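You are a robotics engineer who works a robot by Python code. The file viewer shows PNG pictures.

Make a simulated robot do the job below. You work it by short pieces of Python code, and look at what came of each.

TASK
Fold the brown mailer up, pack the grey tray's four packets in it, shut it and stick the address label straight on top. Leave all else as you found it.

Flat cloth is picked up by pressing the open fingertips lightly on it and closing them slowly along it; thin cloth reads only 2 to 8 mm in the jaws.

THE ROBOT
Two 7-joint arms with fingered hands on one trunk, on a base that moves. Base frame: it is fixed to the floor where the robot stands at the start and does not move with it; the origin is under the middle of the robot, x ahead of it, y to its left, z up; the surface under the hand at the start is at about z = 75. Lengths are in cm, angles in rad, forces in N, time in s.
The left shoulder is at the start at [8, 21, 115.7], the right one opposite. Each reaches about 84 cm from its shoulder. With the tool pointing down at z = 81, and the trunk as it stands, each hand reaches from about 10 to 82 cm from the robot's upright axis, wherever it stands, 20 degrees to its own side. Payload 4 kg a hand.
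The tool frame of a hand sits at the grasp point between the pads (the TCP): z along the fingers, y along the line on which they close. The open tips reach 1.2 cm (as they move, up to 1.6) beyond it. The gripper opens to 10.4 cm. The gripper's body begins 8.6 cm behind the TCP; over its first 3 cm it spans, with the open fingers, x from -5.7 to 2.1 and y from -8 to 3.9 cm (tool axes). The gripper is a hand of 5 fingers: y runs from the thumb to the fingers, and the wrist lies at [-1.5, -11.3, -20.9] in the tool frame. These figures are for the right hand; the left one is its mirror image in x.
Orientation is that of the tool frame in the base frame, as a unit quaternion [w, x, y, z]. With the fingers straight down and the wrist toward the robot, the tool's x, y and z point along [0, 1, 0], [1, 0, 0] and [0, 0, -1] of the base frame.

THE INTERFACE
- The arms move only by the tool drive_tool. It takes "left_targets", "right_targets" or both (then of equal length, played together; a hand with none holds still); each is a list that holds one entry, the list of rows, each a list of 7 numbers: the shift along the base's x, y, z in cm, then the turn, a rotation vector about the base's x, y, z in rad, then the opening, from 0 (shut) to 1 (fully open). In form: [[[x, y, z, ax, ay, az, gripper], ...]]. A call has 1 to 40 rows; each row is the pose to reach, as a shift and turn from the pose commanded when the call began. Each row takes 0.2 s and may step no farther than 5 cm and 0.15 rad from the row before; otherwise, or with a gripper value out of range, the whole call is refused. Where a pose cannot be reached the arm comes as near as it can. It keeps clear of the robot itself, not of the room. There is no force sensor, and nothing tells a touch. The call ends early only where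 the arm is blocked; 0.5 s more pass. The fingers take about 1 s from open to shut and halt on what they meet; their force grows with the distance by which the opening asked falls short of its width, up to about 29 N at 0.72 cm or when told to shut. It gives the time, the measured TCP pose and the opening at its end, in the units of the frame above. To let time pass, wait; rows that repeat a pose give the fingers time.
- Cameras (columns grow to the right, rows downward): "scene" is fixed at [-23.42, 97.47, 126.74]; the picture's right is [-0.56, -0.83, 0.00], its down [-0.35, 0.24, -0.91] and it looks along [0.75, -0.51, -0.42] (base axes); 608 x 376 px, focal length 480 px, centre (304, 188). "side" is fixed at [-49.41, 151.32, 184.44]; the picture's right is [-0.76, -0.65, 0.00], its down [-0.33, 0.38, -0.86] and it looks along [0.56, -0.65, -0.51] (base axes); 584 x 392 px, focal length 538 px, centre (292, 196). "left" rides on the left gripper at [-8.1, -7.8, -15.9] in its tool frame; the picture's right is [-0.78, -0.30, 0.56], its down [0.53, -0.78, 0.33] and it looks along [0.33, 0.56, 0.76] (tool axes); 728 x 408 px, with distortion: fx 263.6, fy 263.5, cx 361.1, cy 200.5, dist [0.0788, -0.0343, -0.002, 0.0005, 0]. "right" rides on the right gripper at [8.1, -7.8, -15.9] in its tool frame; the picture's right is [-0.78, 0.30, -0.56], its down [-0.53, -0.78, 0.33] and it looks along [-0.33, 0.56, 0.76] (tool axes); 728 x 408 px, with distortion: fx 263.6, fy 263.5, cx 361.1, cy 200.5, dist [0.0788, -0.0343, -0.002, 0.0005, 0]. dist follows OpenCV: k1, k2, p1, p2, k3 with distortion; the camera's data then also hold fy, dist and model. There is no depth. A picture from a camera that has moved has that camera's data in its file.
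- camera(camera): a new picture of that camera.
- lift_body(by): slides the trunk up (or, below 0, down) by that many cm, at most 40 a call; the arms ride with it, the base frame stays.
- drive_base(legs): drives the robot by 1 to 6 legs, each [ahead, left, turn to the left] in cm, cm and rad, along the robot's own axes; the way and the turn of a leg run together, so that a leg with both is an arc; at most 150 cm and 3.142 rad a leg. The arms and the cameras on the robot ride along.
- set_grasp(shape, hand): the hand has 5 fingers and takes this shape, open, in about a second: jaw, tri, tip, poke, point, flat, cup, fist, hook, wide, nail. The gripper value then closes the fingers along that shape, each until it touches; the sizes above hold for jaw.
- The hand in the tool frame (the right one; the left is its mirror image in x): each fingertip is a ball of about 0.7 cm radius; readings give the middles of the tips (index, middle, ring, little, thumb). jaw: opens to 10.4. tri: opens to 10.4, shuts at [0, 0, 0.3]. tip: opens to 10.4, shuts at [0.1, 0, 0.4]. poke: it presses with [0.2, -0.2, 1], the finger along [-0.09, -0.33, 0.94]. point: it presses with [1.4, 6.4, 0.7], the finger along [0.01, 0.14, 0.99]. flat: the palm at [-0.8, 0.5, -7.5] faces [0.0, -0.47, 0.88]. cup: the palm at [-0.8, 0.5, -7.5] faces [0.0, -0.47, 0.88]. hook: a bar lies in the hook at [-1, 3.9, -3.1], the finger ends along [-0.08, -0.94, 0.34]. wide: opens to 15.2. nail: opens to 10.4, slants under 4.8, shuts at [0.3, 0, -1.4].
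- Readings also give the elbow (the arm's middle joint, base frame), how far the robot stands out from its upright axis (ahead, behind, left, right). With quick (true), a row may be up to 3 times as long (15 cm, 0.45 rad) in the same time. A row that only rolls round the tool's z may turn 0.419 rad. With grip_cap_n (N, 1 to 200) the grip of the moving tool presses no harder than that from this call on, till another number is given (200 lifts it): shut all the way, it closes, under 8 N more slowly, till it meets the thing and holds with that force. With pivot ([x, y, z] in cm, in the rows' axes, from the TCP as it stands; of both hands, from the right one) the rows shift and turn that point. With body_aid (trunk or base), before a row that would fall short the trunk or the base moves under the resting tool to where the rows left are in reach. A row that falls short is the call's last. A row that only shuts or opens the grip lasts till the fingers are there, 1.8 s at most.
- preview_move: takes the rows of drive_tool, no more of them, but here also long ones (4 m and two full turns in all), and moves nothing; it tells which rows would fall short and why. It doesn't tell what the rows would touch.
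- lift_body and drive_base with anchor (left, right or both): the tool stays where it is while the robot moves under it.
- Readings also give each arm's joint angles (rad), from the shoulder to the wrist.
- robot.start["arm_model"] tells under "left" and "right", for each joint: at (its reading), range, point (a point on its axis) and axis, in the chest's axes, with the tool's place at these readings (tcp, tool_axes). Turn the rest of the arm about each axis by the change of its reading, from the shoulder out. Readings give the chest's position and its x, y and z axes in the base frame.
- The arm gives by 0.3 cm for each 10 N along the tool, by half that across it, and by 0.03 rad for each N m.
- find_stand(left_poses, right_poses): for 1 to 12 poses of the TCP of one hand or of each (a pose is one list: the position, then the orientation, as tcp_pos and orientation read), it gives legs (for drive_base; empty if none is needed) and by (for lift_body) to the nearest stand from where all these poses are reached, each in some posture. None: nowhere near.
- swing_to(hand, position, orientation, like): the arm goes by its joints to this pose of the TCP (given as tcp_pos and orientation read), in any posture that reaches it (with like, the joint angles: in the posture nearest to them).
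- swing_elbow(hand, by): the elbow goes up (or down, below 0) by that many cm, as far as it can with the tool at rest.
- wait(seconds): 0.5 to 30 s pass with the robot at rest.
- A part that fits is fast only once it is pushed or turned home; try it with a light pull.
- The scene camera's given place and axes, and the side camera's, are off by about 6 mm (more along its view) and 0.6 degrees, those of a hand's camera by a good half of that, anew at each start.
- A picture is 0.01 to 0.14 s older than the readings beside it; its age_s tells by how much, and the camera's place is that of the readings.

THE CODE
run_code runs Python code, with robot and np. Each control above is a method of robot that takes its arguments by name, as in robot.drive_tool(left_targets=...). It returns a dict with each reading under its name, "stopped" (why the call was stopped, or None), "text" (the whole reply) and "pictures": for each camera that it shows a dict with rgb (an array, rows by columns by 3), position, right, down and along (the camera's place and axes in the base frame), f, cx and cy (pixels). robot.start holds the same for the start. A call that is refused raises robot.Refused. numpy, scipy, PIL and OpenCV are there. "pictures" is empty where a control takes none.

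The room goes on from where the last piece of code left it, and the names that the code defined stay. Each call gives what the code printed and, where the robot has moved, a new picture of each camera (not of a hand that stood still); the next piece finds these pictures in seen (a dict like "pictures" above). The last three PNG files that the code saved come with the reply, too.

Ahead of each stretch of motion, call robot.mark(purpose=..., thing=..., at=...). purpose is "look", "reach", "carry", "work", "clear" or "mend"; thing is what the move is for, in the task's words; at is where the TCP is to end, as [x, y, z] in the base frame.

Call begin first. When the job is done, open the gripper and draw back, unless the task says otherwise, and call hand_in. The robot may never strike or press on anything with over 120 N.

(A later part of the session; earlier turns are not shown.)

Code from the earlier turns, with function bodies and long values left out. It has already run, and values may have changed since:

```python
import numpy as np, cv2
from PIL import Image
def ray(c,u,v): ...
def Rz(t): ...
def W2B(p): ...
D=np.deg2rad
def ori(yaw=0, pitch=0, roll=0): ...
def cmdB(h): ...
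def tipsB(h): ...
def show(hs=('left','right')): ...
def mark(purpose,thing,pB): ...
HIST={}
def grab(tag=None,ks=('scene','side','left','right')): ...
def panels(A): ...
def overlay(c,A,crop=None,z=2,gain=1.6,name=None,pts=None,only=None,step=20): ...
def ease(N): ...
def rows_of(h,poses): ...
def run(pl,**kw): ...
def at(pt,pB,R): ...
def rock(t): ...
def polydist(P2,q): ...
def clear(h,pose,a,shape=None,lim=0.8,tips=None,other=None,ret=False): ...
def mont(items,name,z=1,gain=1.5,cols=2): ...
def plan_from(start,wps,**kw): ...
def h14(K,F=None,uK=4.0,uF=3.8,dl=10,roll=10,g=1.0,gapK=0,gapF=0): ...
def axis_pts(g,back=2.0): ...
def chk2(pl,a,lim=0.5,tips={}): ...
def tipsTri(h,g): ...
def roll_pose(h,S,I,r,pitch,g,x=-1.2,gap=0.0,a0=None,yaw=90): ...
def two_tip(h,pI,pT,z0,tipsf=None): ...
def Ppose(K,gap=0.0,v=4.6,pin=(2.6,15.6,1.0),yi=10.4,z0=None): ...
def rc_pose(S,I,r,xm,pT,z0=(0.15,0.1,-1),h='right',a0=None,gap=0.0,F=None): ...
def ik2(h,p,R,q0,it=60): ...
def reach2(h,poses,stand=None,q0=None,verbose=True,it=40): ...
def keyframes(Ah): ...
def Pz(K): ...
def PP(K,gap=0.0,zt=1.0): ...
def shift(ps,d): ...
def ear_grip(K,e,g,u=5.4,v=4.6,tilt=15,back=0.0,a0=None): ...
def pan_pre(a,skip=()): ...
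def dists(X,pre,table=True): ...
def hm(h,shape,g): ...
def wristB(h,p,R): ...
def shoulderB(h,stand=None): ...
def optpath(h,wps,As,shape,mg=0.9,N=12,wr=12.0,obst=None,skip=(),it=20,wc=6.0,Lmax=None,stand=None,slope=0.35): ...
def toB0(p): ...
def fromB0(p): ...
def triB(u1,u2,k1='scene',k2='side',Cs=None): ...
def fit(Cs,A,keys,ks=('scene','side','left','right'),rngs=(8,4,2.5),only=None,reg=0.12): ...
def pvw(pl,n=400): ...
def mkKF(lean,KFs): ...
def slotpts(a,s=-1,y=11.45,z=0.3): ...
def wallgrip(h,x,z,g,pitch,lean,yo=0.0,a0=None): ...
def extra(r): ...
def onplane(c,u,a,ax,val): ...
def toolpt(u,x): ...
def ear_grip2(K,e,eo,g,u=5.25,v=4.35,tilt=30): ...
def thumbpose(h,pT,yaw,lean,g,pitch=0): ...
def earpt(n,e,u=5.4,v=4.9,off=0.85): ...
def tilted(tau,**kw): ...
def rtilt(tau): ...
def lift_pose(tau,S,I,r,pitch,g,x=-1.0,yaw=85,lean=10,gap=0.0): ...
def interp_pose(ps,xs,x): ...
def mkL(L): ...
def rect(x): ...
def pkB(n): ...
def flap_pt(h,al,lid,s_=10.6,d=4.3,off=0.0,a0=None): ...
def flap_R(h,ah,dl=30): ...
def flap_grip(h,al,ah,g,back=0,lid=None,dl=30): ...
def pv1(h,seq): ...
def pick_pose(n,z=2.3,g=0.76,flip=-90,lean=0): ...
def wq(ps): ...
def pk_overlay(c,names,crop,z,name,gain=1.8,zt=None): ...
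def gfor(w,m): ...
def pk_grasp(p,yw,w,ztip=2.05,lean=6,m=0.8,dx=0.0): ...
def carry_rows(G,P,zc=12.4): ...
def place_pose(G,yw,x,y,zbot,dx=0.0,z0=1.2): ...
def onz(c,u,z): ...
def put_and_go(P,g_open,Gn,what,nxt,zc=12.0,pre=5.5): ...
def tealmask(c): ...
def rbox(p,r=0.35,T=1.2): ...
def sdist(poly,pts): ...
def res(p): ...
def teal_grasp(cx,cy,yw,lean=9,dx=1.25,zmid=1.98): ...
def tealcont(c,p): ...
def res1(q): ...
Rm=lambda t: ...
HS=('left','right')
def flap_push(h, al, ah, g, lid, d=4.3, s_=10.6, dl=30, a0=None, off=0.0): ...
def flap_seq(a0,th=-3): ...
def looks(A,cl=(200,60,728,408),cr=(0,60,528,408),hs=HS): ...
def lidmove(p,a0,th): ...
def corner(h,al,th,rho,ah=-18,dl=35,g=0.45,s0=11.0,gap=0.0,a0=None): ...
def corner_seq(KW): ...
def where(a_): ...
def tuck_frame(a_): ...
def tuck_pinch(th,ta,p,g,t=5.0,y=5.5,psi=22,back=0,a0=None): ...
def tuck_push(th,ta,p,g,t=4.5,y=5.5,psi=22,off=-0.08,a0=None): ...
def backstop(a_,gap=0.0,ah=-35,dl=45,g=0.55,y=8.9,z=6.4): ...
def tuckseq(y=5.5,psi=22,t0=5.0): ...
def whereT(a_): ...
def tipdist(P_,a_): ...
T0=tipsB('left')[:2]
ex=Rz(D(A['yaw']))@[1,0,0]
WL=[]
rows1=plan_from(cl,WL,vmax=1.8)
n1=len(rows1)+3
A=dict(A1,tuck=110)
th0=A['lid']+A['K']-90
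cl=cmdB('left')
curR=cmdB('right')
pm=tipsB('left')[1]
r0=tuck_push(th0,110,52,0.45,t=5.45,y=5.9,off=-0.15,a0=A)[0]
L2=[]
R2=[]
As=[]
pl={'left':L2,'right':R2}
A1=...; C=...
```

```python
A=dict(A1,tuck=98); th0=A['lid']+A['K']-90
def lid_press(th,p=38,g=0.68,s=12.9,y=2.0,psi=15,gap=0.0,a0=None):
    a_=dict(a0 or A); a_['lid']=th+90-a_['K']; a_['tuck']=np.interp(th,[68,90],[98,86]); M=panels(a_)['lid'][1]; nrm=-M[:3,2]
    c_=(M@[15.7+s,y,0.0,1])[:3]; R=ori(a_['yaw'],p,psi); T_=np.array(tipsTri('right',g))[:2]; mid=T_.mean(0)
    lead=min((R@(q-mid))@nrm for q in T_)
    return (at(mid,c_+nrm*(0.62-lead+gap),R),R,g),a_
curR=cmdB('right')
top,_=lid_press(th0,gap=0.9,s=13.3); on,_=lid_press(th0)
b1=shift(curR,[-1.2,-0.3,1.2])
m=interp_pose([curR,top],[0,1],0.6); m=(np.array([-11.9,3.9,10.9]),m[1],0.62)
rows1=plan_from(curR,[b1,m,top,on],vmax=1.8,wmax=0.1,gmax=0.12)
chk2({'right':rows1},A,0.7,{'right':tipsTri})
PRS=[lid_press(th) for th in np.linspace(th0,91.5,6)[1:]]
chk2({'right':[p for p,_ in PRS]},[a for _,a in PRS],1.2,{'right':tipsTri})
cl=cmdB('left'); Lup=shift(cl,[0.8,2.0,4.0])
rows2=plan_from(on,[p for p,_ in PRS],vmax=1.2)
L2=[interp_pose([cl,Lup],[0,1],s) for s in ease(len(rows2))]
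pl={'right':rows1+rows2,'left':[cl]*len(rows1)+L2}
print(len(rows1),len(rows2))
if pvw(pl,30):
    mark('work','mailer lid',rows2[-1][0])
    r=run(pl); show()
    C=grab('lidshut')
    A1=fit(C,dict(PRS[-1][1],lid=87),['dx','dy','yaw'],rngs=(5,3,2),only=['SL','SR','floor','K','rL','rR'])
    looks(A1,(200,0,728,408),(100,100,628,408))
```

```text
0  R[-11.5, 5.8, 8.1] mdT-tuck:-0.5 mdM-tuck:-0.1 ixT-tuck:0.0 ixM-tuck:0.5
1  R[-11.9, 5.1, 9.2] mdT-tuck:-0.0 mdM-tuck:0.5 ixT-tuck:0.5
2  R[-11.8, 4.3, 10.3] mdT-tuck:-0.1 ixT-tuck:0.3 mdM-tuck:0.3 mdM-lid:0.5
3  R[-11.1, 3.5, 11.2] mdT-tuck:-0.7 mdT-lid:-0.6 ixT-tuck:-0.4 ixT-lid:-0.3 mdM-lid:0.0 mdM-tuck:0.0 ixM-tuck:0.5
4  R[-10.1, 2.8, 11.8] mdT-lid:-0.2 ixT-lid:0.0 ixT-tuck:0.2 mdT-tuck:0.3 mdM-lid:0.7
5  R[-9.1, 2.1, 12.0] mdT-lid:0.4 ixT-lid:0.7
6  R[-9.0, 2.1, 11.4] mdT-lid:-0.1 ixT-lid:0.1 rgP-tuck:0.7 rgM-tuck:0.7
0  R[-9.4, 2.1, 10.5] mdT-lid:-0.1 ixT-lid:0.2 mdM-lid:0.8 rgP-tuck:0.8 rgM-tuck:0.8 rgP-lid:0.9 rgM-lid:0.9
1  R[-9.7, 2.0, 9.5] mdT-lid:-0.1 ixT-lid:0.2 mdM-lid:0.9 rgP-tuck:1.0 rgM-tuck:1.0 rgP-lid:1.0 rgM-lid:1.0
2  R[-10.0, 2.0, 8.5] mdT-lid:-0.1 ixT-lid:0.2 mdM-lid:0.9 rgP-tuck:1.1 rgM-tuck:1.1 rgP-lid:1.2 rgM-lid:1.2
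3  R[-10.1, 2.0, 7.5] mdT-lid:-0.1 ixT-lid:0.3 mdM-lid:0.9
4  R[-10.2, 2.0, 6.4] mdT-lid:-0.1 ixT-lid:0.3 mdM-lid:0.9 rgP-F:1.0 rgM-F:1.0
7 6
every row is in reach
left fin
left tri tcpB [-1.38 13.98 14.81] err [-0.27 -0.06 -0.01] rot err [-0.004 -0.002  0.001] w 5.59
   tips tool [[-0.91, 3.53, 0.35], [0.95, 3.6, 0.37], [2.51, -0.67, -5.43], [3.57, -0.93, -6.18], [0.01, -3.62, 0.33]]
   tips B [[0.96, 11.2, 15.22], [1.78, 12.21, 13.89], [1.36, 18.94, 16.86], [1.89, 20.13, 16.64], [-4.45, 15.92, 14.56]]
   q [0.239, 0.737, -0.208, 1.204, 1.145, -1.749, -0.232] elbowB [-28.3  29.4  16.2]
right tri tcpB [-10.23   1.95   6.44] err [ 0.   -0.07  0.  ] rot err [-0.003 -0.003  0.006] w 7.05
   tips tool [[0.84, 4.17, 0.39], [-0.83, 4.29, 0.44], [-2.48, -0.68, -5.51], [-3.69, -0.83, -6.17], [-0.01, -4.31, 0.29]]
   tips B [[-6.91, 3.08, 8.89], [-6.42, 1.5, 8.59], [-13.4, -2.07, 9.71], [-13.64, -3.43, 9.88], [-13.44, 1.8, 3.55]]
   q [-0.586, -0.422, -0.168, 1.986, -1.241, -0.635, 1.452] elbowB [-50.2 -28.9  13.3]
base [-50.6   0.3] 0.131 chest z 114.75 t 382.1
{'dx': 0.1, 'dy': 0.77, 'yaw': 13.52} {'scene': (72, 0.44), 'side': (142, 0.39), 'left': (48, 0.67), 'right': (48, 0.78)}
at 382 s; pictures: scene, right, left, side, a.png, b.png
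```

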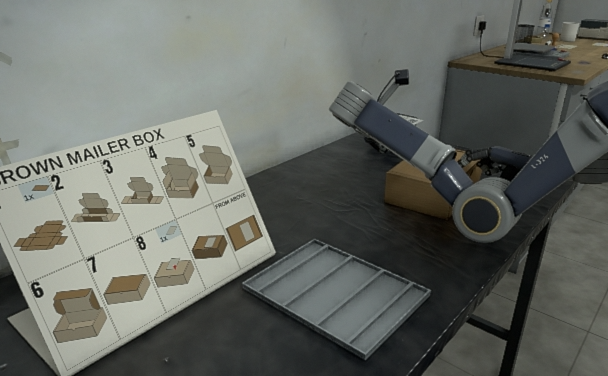

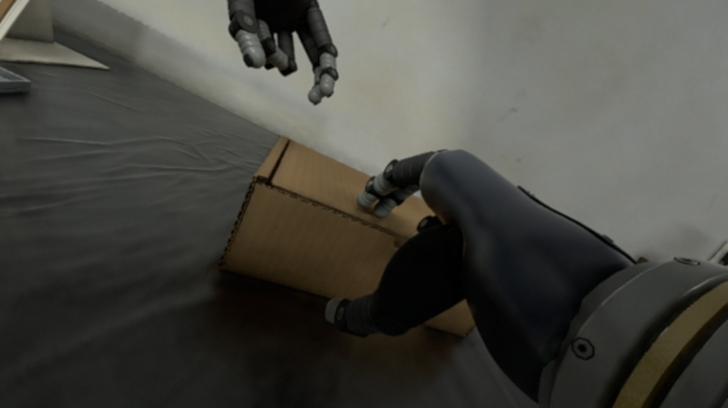

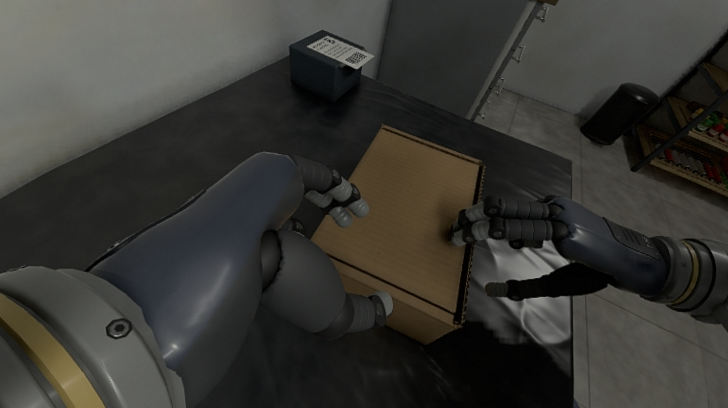

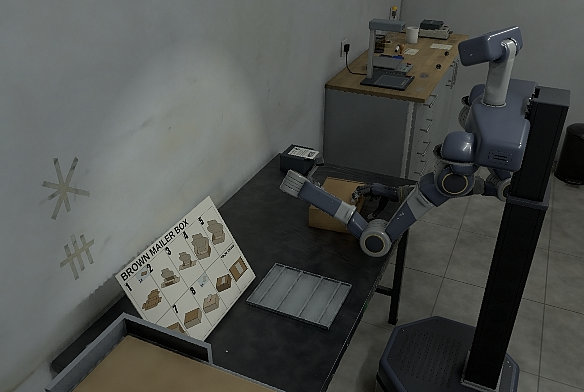

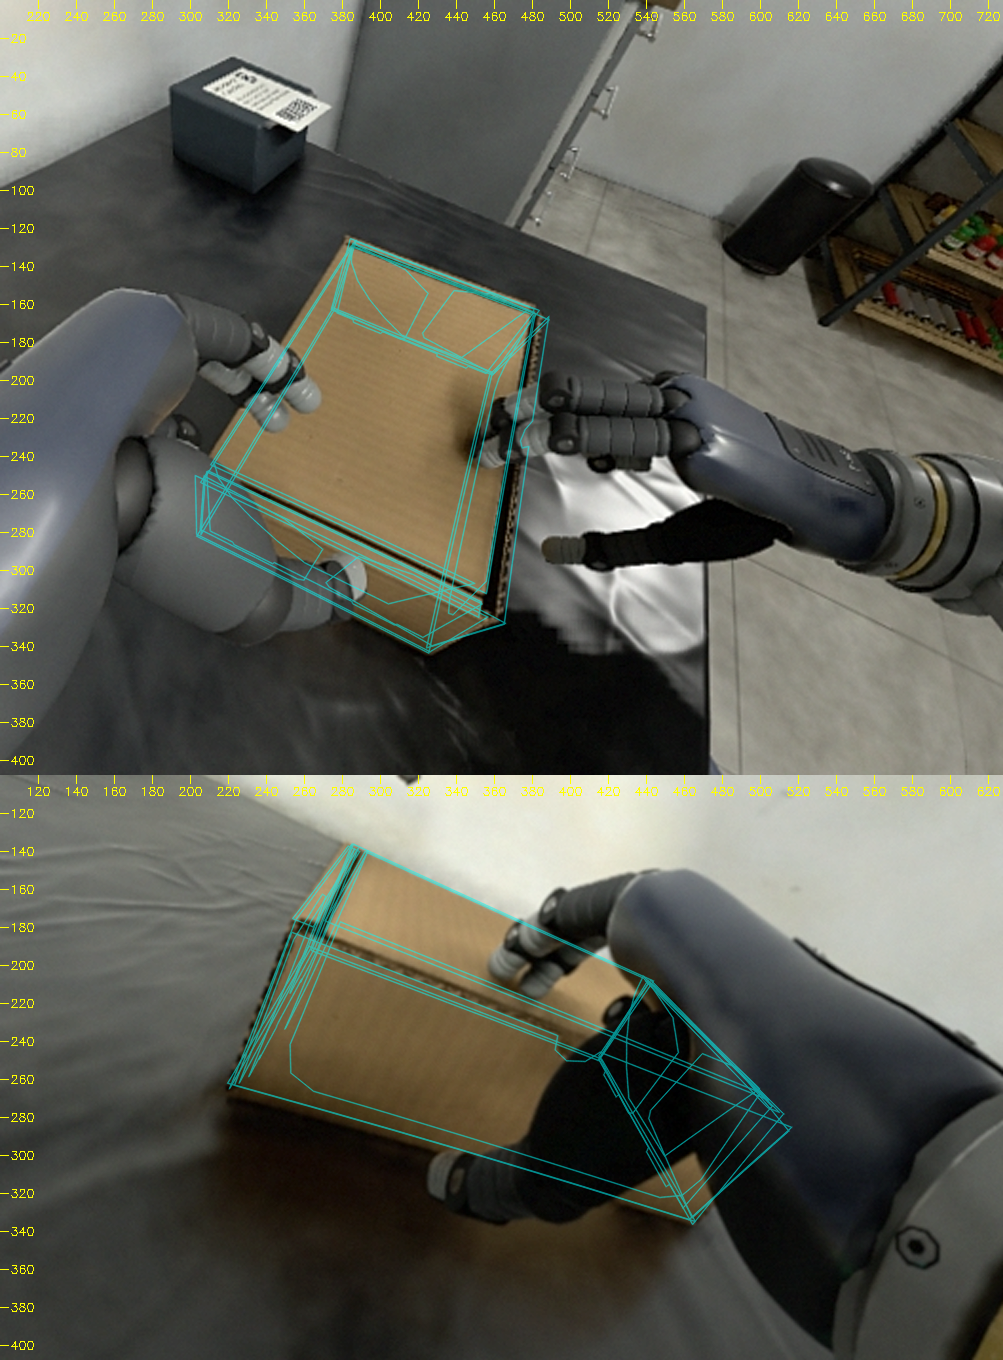

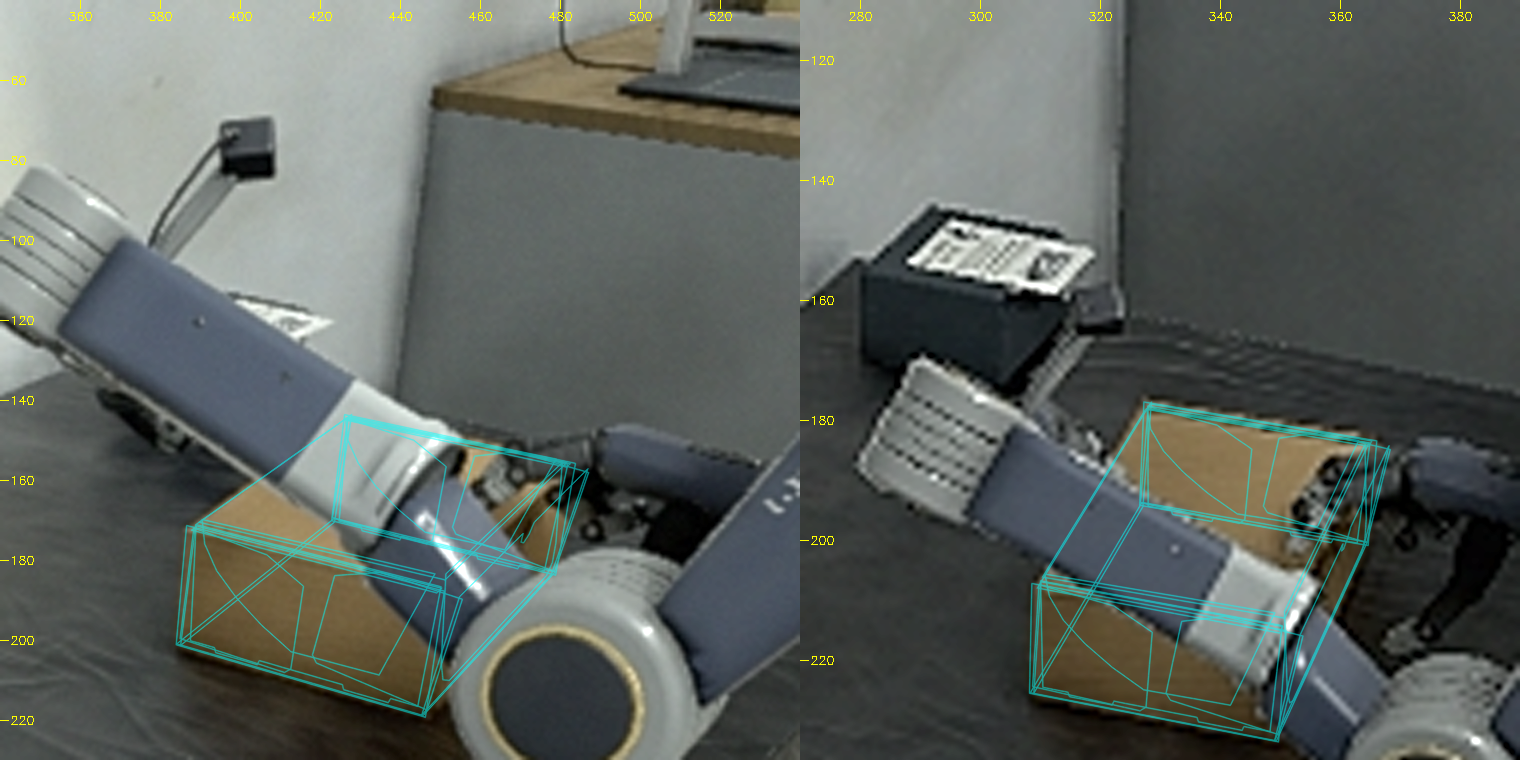

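```python
A=dict(A1,lid=89,tuck=88,F=85)
its=[(HIST['corner0']['right'],(530,100,728,260)),(HIST['flappinch']['right'],(420,80,618,240)),(HIST['backstop']['left'],(270,0,468,160)),(HIST['flap55']['right'],(260,110,458,270)),(HIST['corner25']['right'],(510,140,708,300)),(HIST['corner25']['left'],(290,90,488,250))]
mont(its,'a.png',z=3.2,gain=2.2,cols=3)
mont([(HIST['lid50']['right'],(310,40,430,140)),(C['left'],(275,15,395,115)),(HIST['tuck108']['scene'],(350,90,470,190)),(HIST['pretuck']['scene'],(350,90,470,190))],'b.png',z=6,gain=2.6,cols=2)
print([np.round(W2B(np.array(p)),2) for p in(lab1,lab2,lab3)])
```

```text
Traceback (most recent call last):
  File "code238", line 5, in <module>
    print([np.round(W2B(np.array(p)),2) for p in(lab1,lab2,lab3)])
                                                 ^^^^
NameError: name 'lab1' is not defined
at 382 s; pictures: a.png, b.png
```

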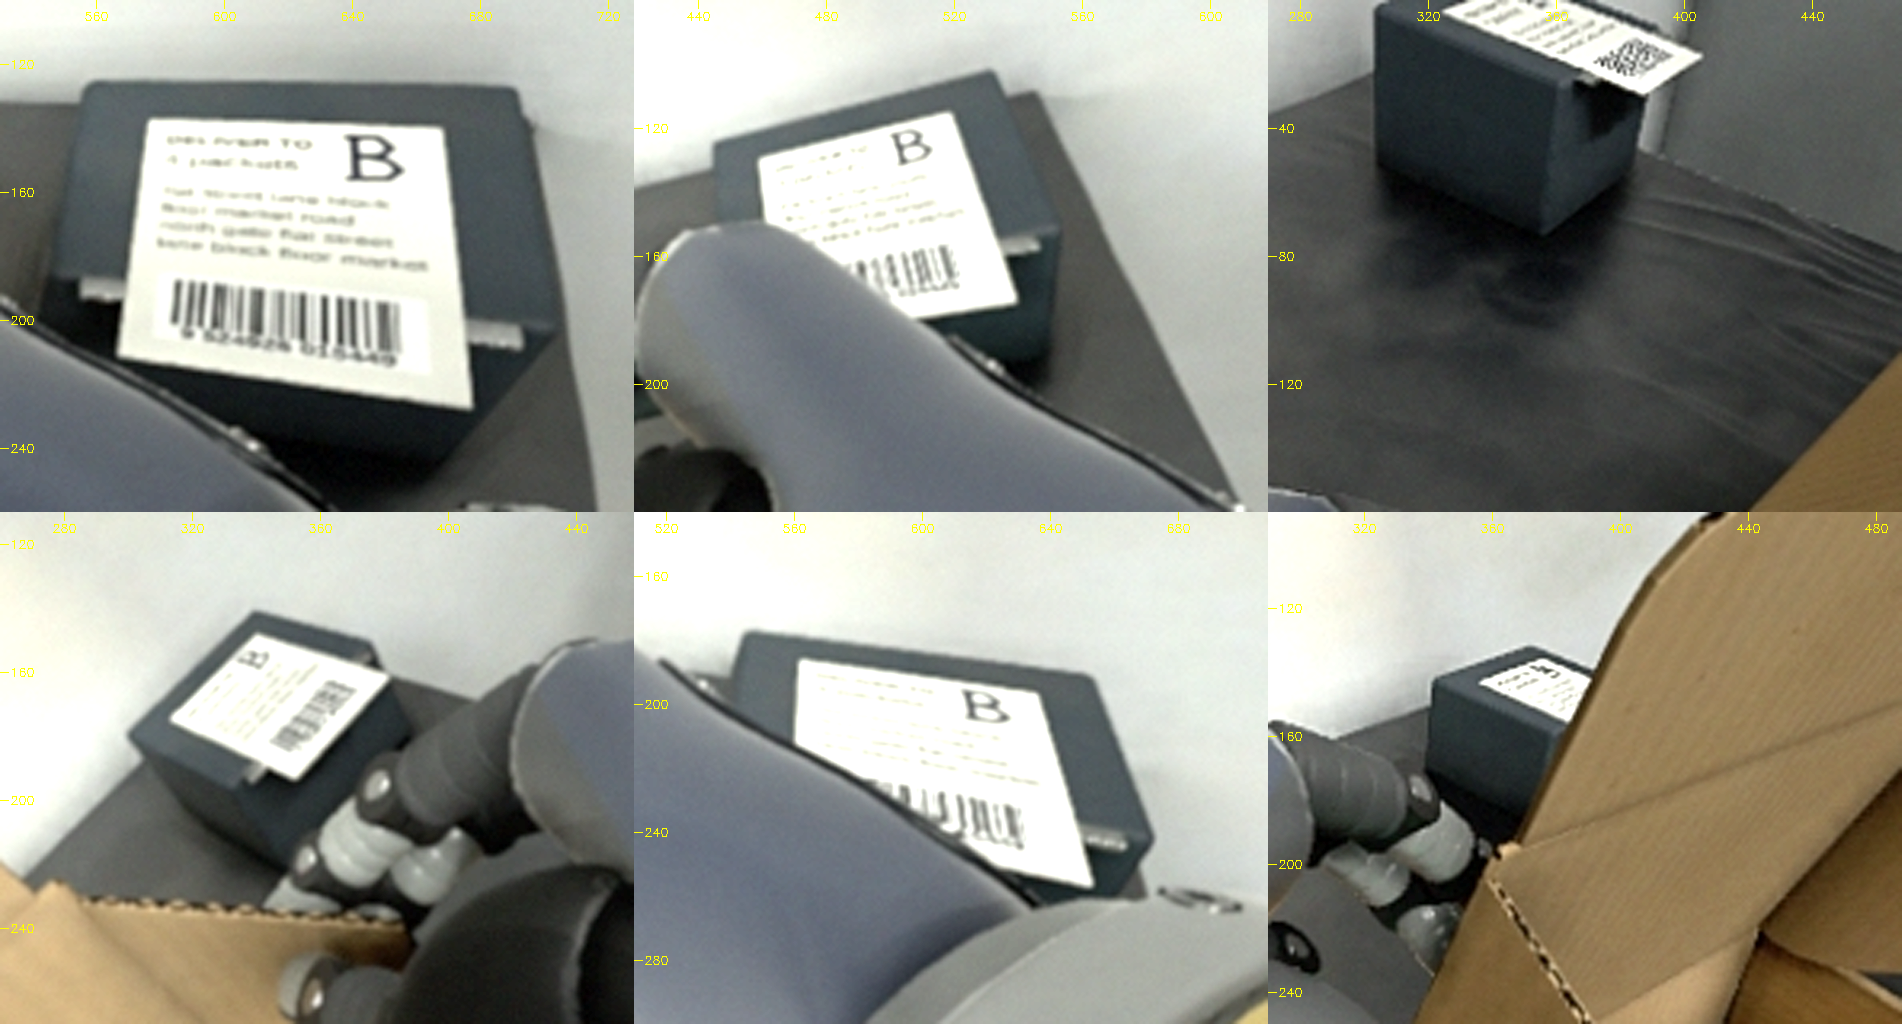

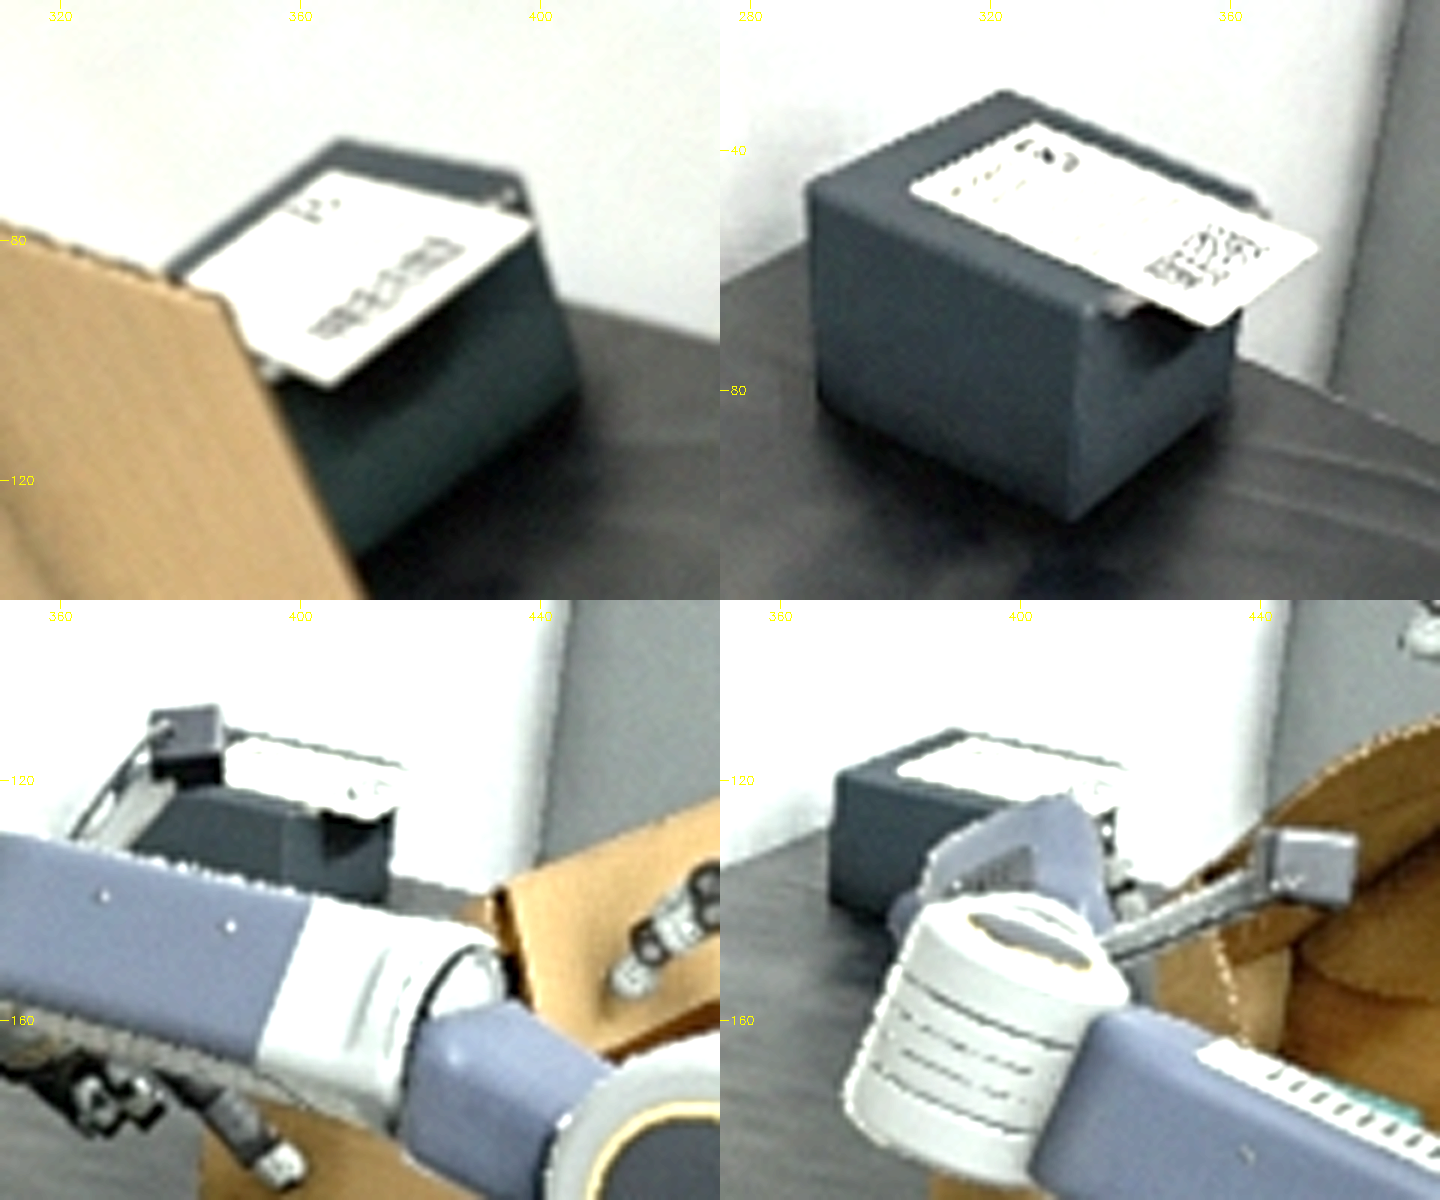

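```python
def tri_pt(obs):
    Aa=np.zeros((3,3)); b=np.zeros(3); rs=[]
    for c,(u,v) in obs:
        d=ray(c,u,v); d=d/np.linalg.norm(d); o=np.array(c['position']); Mx=np.eye(3)-np.outer(d,d); Aa+=Mx; b+=Mx@o; rs.append((o,Mx))
    X=np.linalg.solve(Aa,b); return W2B(X),[round(float(np.linalg.norm(Mx@(X-o))),2) for o,Mx in rs]
c0,c1,c2,c3,c4,c5=HIST['corner0']['right'],HIST['flappinch']['right'],HIST['flap55']['right'],HIST['lid50']['right'],HIST['lidshut']['left'],HIST['backstop']['left']
OBS={'FL':[(c0,(576.3,136.9)),(c1,(459.1,129.4)),(c2,(312.8,175)),(c4,(306.5,46.5))],
'FR':[(c0,(668.4,139.7)),(c1,(519.4,114.7)),(c2,(340.3,147.8)),(c3,(365.8,68)),(c4,(327.8,35.2))],
'NL':[(c0,(566.9,210.9)),(c2,(352.5,194.1)),(c3,(364.8,105.2)),(c4,(356.8,69.7)),(c5,(388.1,30))],
'NR':[(c0,(677.5,227.8)),(c1,(540,174.4)),(c2,(381.9,161.3)),(c3,(398.8,77)),(c4,(374.8,56)),(c5,(405.9,17.2))],
'barL':[(c0,(555,193.1)),(c2,(338.8,193.4)),(c4,(341.3,67.7))],'barR':[(c0,(693.4,208.8)),(c1,(547.2,157.5)),(c4,(366.5,49.5))]}
LB={}
for k,o in OBS.items():
    LB[k],e=tri_pt(o); print(k,np.round(LB[k],2),e)
print([np.round(W2B(np.array(p)),2) for p in([76.1,-8.34,82.48],[78.31,-15.8,82.45],[89.08,-12.6,82.74])])
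ax=(LB['FL']+LB['FR']-LB['NL']-LB['NR'])/2; print('len',np.linalg.norm(ax),'yaw',np.degrees(np.arctan2(ax[1],ax[0])),'w',np.linalg.norm(LB['NL']-LB['NR']),np.degrees(np.arctan2(*(LB['NL']-LB['NR'])[[1,0]]))-90)
ax/=np.linalg.norm(ax); print('bar from near edge',((LB['barL']+LB['barR']-LB['NL']-LB['NR'])/2)@ax)
print('disp front-left bottom',onz(c4,(333.8,101.8),0),'rear-left bottom',onz(c4,(291.5,81.5),0),'front-right',onz(c4,(359.7,83),0))
```

```text
FL [ 35.23 -18.41   7.58] [0.2, 0.12, 0.17, 0.26]
FR [ 36.33 -26.09   7.6 ] [0.18, 0.14, 0.13, 0.1, 0.31]
NL [ 23.86 -20.1    7.44] [0.2, 0.17, 0.32, 0.28, 0.31]
NR [ 24.94 -27.67   7.55] [0.24, 0.2, 0.12, 0.12, 0.24, 0.28]
barL [ 26.48 -18.71   7.09] [0.33, 0.03, 0.31]
barR [ 27.63 -28.59   7.42] [0.23, 0.17, 0.39]
[array([ 23.82, -20.22,   7.48]), array([ 25.  , -27.91,   7.45]), array([ 36.1 , -26.2 ,   7.74])]
len 11.497529388888562 yaw 8.192306812820723 w 7.6551752127695485 8.14928130550281
bar from near edge 2.6610877558537798
disp front-left bottom [ 27.53171948 -18.22665115   0.        ] rear-left bottom [ 38.38807525 -16.78953671   0.        ] front-right [ 28.64439577 -29.05897387   0.        ]
at 382 s; pictures: none, as the robot has not moved
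```

```python
LN=(LB['NL']+LB['NR'])/2; LYAW=8.2; lax=Rz(D(LYAW))@[1,0,0]
def lab_grip(u=1.45,p=60,g=0.0,dz=0.0):
    R=ori(LYAW,p,0); return (at([0,0,0.38],LN+lax*u+[0,0,dz],R),R,g)
curR=cmdB('right'); upR=shift(curR,[-1.0,-0.8,2.2])
preL=lab_grip(u=-3.0,g=0.3,dz=0.2)
m=interp_pose([upR,preL],[0,1],0.45); m=(np.array([-5,-18,11.5]),m[1],0.4)
PR=optpath('right',[upR,m,preL],[A],'tri',mg=2.0,N=12,Lmax=58)
rows=plan_from(curR,[upR]+PR,vmax=3.8,wmax=0.13); print(len(rows))
bad=[(i,clear('right',p,A,lim=1.0,tips=tipsTri('right',p[2]),other=(cmdB('left'),'tri'))) for i,p in enumerate(rows)]; bad=[b for b in bad if b[1]]; print(bad)
print([np.round(wristB('right',*p[:2]),0).tolist() for p in rows[::2]])
print(pv1('right',rows+[lab_grip(g=0.3),lab_grip(u=-3,dz=3)]))
o=reach2('right',rows[::3]+[rows[-1],lab_grip()])
```

```text
path len 45.4, worst shortfall 0.03
14
[]
[[-31.0, -7.0, 16.0], [-30.0, -13.0, 18.0], [-27.0, -20.0, 17.0], [-23.0, -24.0, 16.0], [-17.0, -27.0, 14.0], [-11.0, -28.0, 12.0], [-4.0, -29.0, 9.0]]
right hand would fall short: row 13, 14, 15, 16 (row 13: joint 1 at its end (1 is at the shoulder); short by 3.2 cm and 0.035 rad; another posture of the arm reaches the 
r [-10.8   1.3   7.8] err 0.00 q [-0.57 -0.45 -0.17  2.04 -1.19 -0.63  1.39] margin 0.52@4 elbow [-51. -29.  14.]
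r [-8.  -8.6  9. ] err 0.00 q [-0.56 -0.61  0.23  2.15 -0.7  -0.3   0.98] margin 0.42@4 elbow [-55. -31.  16.]
r [ -1.5 -17.2   9.1] err 0.00 q [-0.91 -0.64  0.79  1.98 -0.25 -0.13  0.74] margin 0.51@2 elbow [-51. -35.  17.]
r [  8.6 -21.5   8.7] err 0.00 q [-1.35 -0.49  1.31  1.62 -0.28  0.05  0.77] margin 0.52@1 elbow [-43. -34.  14.]
r [ 19.3 -24.    8. ] err 7.38 q [-1.85 -0.67  1.63  1.15  0.86  0.39 -0.15] margin 0.02@1 elbow [-35. -37.  16.]
r [ 21.1 -24.4   7.9] err 11.64 q [-1.85 -0.72  1.61  1.08  0.95  0.47 -0.17] margin 0.02@1 elbow [-34. -38.  17.]
r [ 25.5 -23.7   7.7] err 20.84 q [-1.85 -0.78  1.61  0.98  1.09  0.52 -0.21] margin 0.02@1 elbow [-34. -39.  18.]
at 382 s; pictures: scene, side
```

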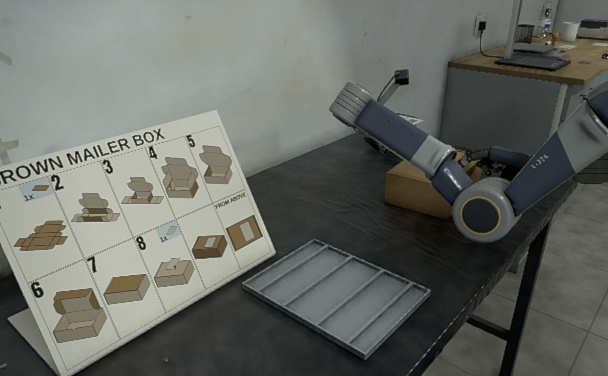

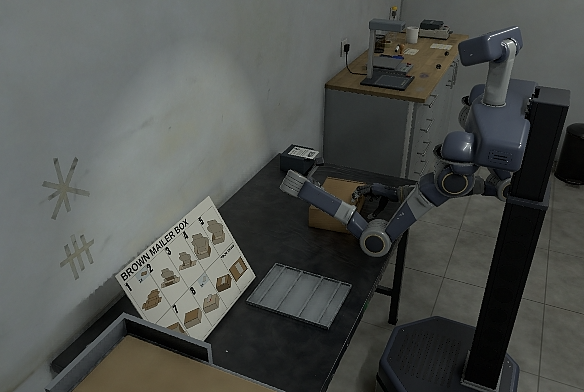

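```python
def trial(mids,N=12):
    w=[upR]+mids+[preL]
    rows=plan_from(curR,w,vmax=3.8,wmax=0.13)
    bad=[(i,clear('right',p,A,lim=0.8,tips=tipsTri('right',p[2]),other=(cmdB('left'),'tri'))) for i,p in enumerate(rows)]; bad=[b for b in bad if b[1]]
    t=pv1('right',rows+[lab_grip(g=0.3),lab_grip(u=-3,dz=3)])
    print(len(rows),t[:110],bad[:3]); return rows
V={}
V['a']=trial([(np.array([-9,-3,15.]),ori(0,42,8),0.5),(np.array([8,-14,15.]),ori(0,50,0),0.35)])
V['b']=trial([(np.array([-10,-6,13.]),ori(-10,42,5),0.5),(np.array([3,-20,13.]),ori(-22,50,0),0.35),(np.array([14,-24,10.]),ori(-10,56,0),0.3)])
V['c']=trial([(np.array([-9,-1,15.]),ori(-5,42,8),0.5),(np.array([6,-8,16.]),ori(-15,46,0),0.35),(np.array([15,-20,12.]),ori(-5,54,0),0.3)])
V['d']=trial([(np.array([-10,-6,13.]),ori(0,42,-5),0.5),(np.array([3,-18,13.]),ori(0,50,-25),0.35),(np.array([14,-23,10.]),ori(5,56,-12),0.3)])
V['e']=trial([(np.array([-10,-6,13.]),ori(5,42,20),0.5),(np.array([3,-18,13.]),ori(8,50,25),0.35),(np.array([14,-23,10.]),ori(8,56,12),0.3)])
print(robot.preview_move(right_targets=[rows_of('right',V['a']+[lab_grip(g=0.3)])])['text'][:900])
```

```text
14 every row is in reach []
16 every row is in reach []
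15 every row is in reach []
15 every row is in reach []
14 right hand would fall short: row 13, 14, 15, 16 (row 13: joint 1 at its end (1 is at the shoulder); short by 3 []
every row is in reach
right fingertips at the last pose, as now bent (base frame): [[80.2, -10.0, 86.1], [80.8, -11.6, 86.2], [73.9, -15.4, 84.8], [73.6, -16.7, 85.1], [76.3, -12.1, 78.8]]
at 382 s; pictures: scene, side
```

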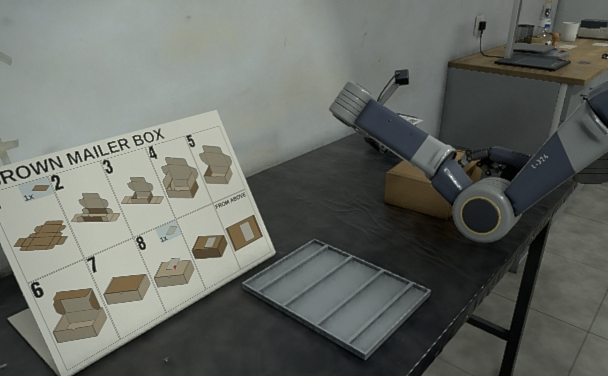

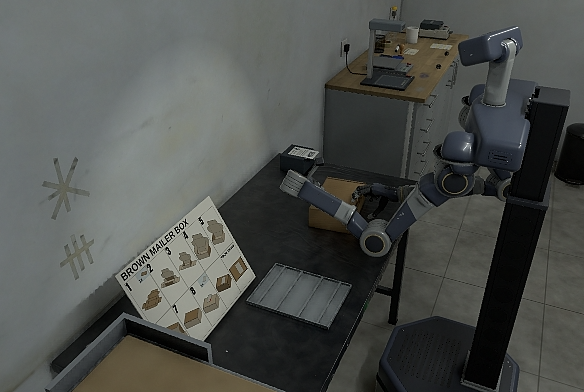

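```python
mark('reach','address label',lab_grip()[0])
r=run({'right':V['a']}); show()
C=grab('prelabel')
a=overlay(C['right'],None,(200,60,560,360),z=3,gain=1.6,pts=[LB[k] for k in LB]); b=overlay(C['left'],A,(260,0,560,360),z=2.5,gain=1.8,only=['lid','F'],pts=[LB[k] for k in LB])
Image.fromarray(np.hstack([a,b])).save('a.png')
a=overlay(C['scene'],None,(340,80,540,230),z=4,gain=1.7); b=overlay(C['side'],None,(270,137,390,237),z=6,gain=1.7)
Image.fromarray(np.hstack([a,b])).save('b.png')
```

```text
left tri tcpB [-1.34 13.96 14.81] err [-0.23 -0.09 -0.01] rot err [-0.004  0.    -0.001] w 5.59
   tips tool [[-0.91, 3.53, 0.35], [0.95, 3.6, 0.37], [2.51, -0.67, -5.43], [3.57, -0.93, -6.18], [0.01, -3.62, 0.33]]
   tips B [[1.0, 11.16, 15.21], [1.82, 12.17, 13.88], [1.42, 18.9, 16.86], [1.96, 20.09, 16.63], [-4.4, 15.9, 14.56]]
   q [0.239, 0.737, -0.208, 1.208, 1.145, -1.751, -0.23] elbowB [-28.5  29.1  16.4]
right tri tcpB [ 20.95 -24.3    7.88] err [-0.15  0.06 -0.  ] rot err [0.    0.    0.004] w 3.13
   tips tool [[0.94, 2.32, 0.43], [-0.88, 2.34, 0.44], [-2.48, -0.68, -5.51], [-3.74, -0.75, -6.1], [0.04, -2.25, 0.29]]
   tips B [[22.33, -23.15, 9.67], [22.62, -24.95, 9.69], [16.26, -27.5, 10.05], [15.9, -28.83, 10.28], [20.08, -24.39, 5.79]]
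   q [0.115, 0.387, 0.426, 1.059, 1.906, -0.571, -2.073] elbowB [-30.6 -18.5  11.2]
base [-50.6   0.3] 0.131 chest z 114.79 t 386.5
at 386 s; pictures: scene, right, side, a.png, b.png
```

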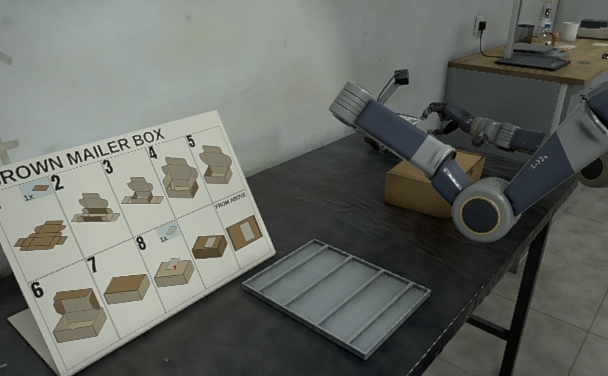

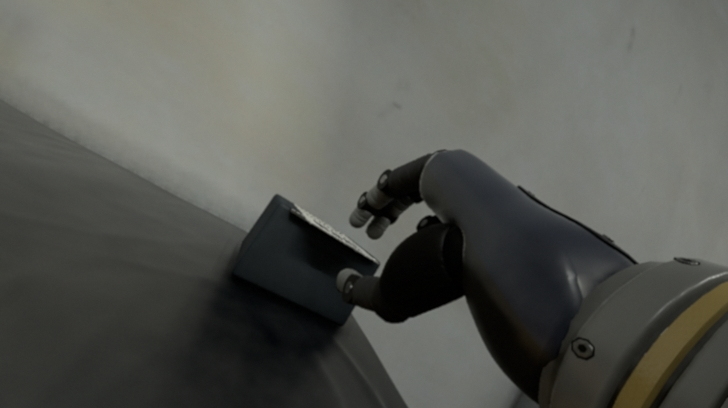

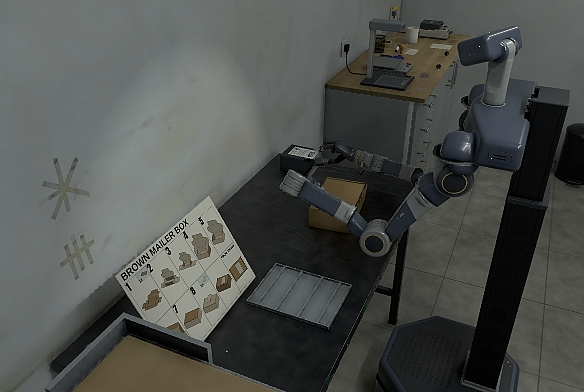

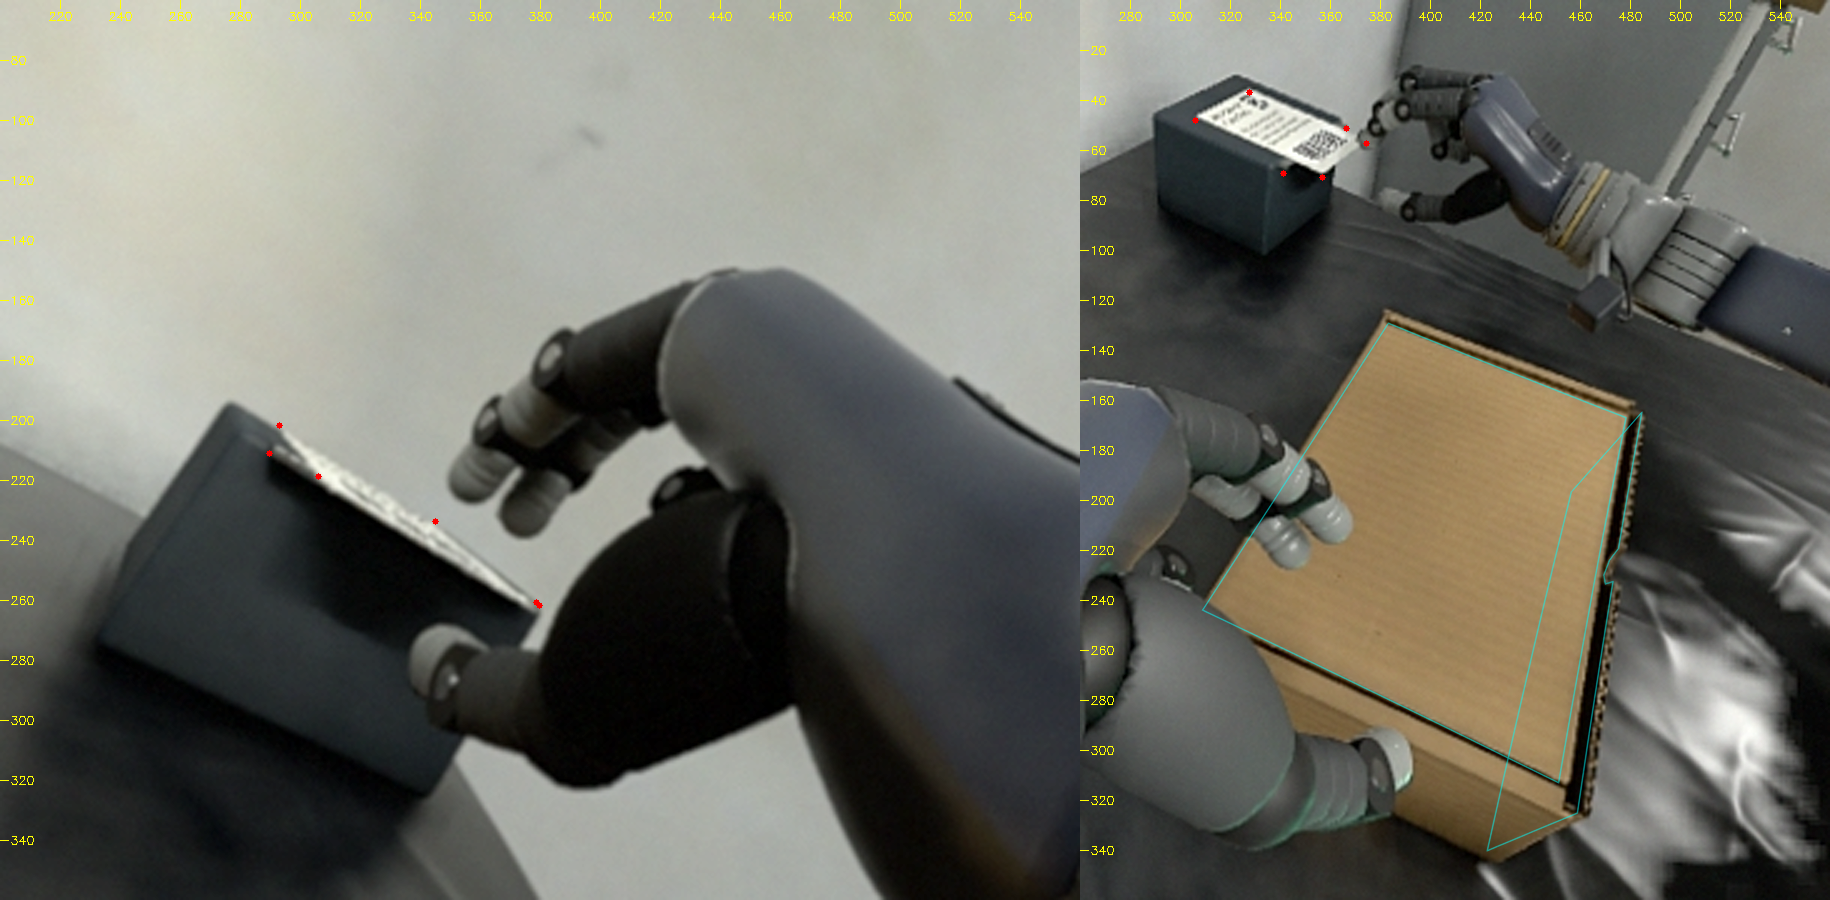

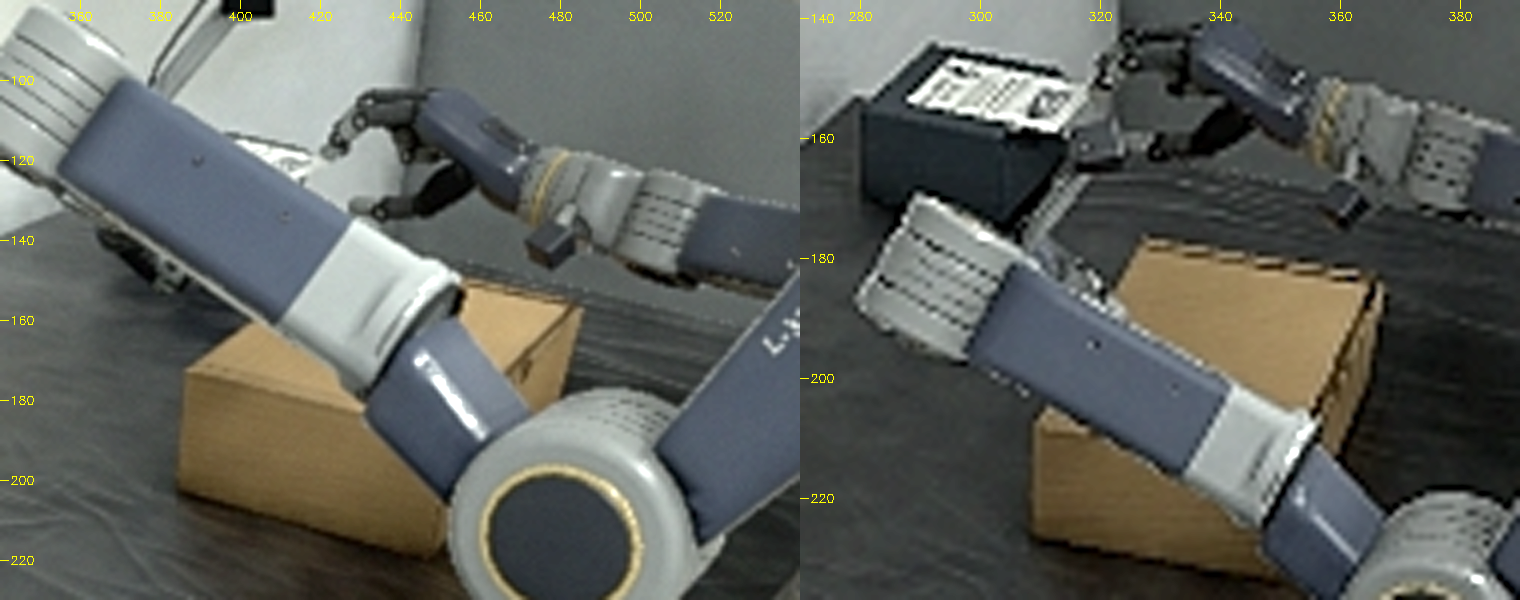

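```python
GL=lab_grip(u=1.55,g=0.3,dz=0.05)
rows=plan_from(cmdB('right'),[GL],vmax=2.0); rows.append((GL[0],GL[1],0.0))
r=run({'right':rows},grip_cap_n=8); show(('right',))
C=grab('labpinch')
a=overlay(C['right'],None,(260,140,460,320),z=4.5,gain=1.8); b=overlay(C['left'],None,(280,15,420,115),z=8,gain=1.8,pts=[LB[k] for k in LB])
Image.fromarray(np.hstack([a[:800],b[:800]])).save('a.png')
```

```text
right tri tcpB [ 25.51 -23.66   7.95] err [-0.1   0.06  0.22] rot err [ 0.001 -0.002 -0.   ] w 0.01
   tips tool [[0.86, 0.5, 0.35], [-0.93, 0.59, 0.37], [-2.48, -0.68, -5.77], [-3.65, -0.76, -6.4], [0.05, -0.93, 0.4]]
   tips B [[25.94, -22.73, 8.21], [26.25, -24.49, 8.28], [20.58, -26.87, 10.24], [20.16, -28.11, 10.48], [25.39, -23.62, 6.94]]
   q [0.119, 0.553, 0.463, 0.838, 1.937, -0.59, -2.204] elbowB [-26.  -18.6  13.2]
base [-50.6   0.3] 0.131 chest z 114.8 t 389.2
at 389 s; pictures: scene, right, side
```

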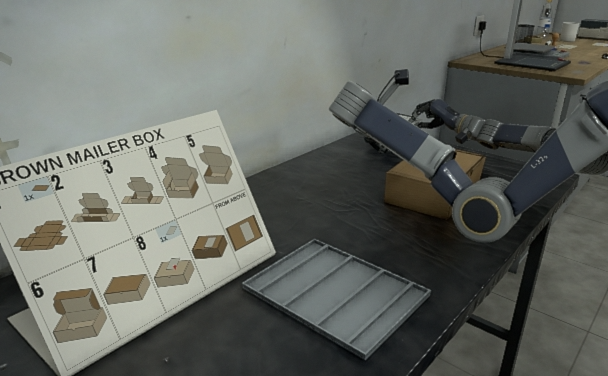

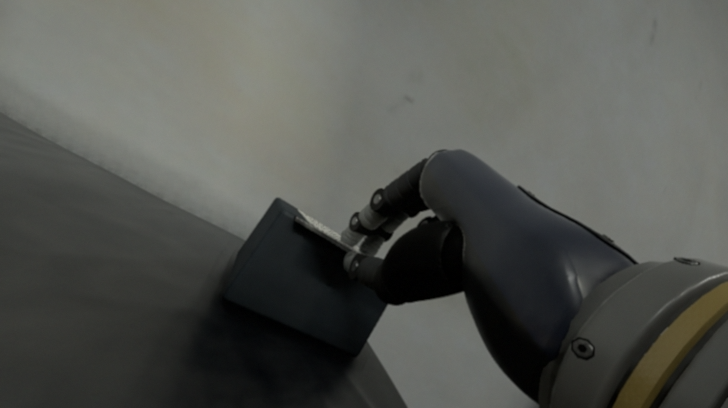

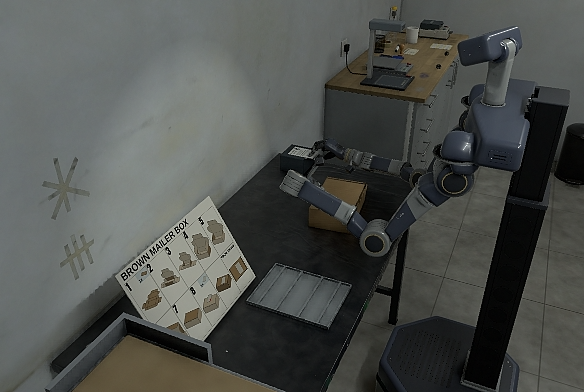

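View a.png

```text
The path a.png is not an absolute path, it should start with `/`. Maybe you meant /a.png?
```

```python
a=overlay(C['right'],None,(260,140,460,320),z=4.5,gain=1.8); b=overlay(C['left'],None,(280,15,420,115),z=8,gain=1.8,pts=[LB[k] for k in LB])
Image.fromarray(np.hstack([a[:800],b[:800]])).save('c.png')
```

```text
at 389 s; pictures: none, as the robot has not moved
```

```python
a=overlay(C['right'],None,(260,140,460,320),z=4,gain=1.8); b=overlay(C['left'],None,(280,15,420,115),z=7,gain=1.8,pts=[LB[k] for k in LB])
Image.fromarray(np.hstack([a[:700],b[:700]])).save('a.png')
```

```text
at 389 s; pictures: a.png
```

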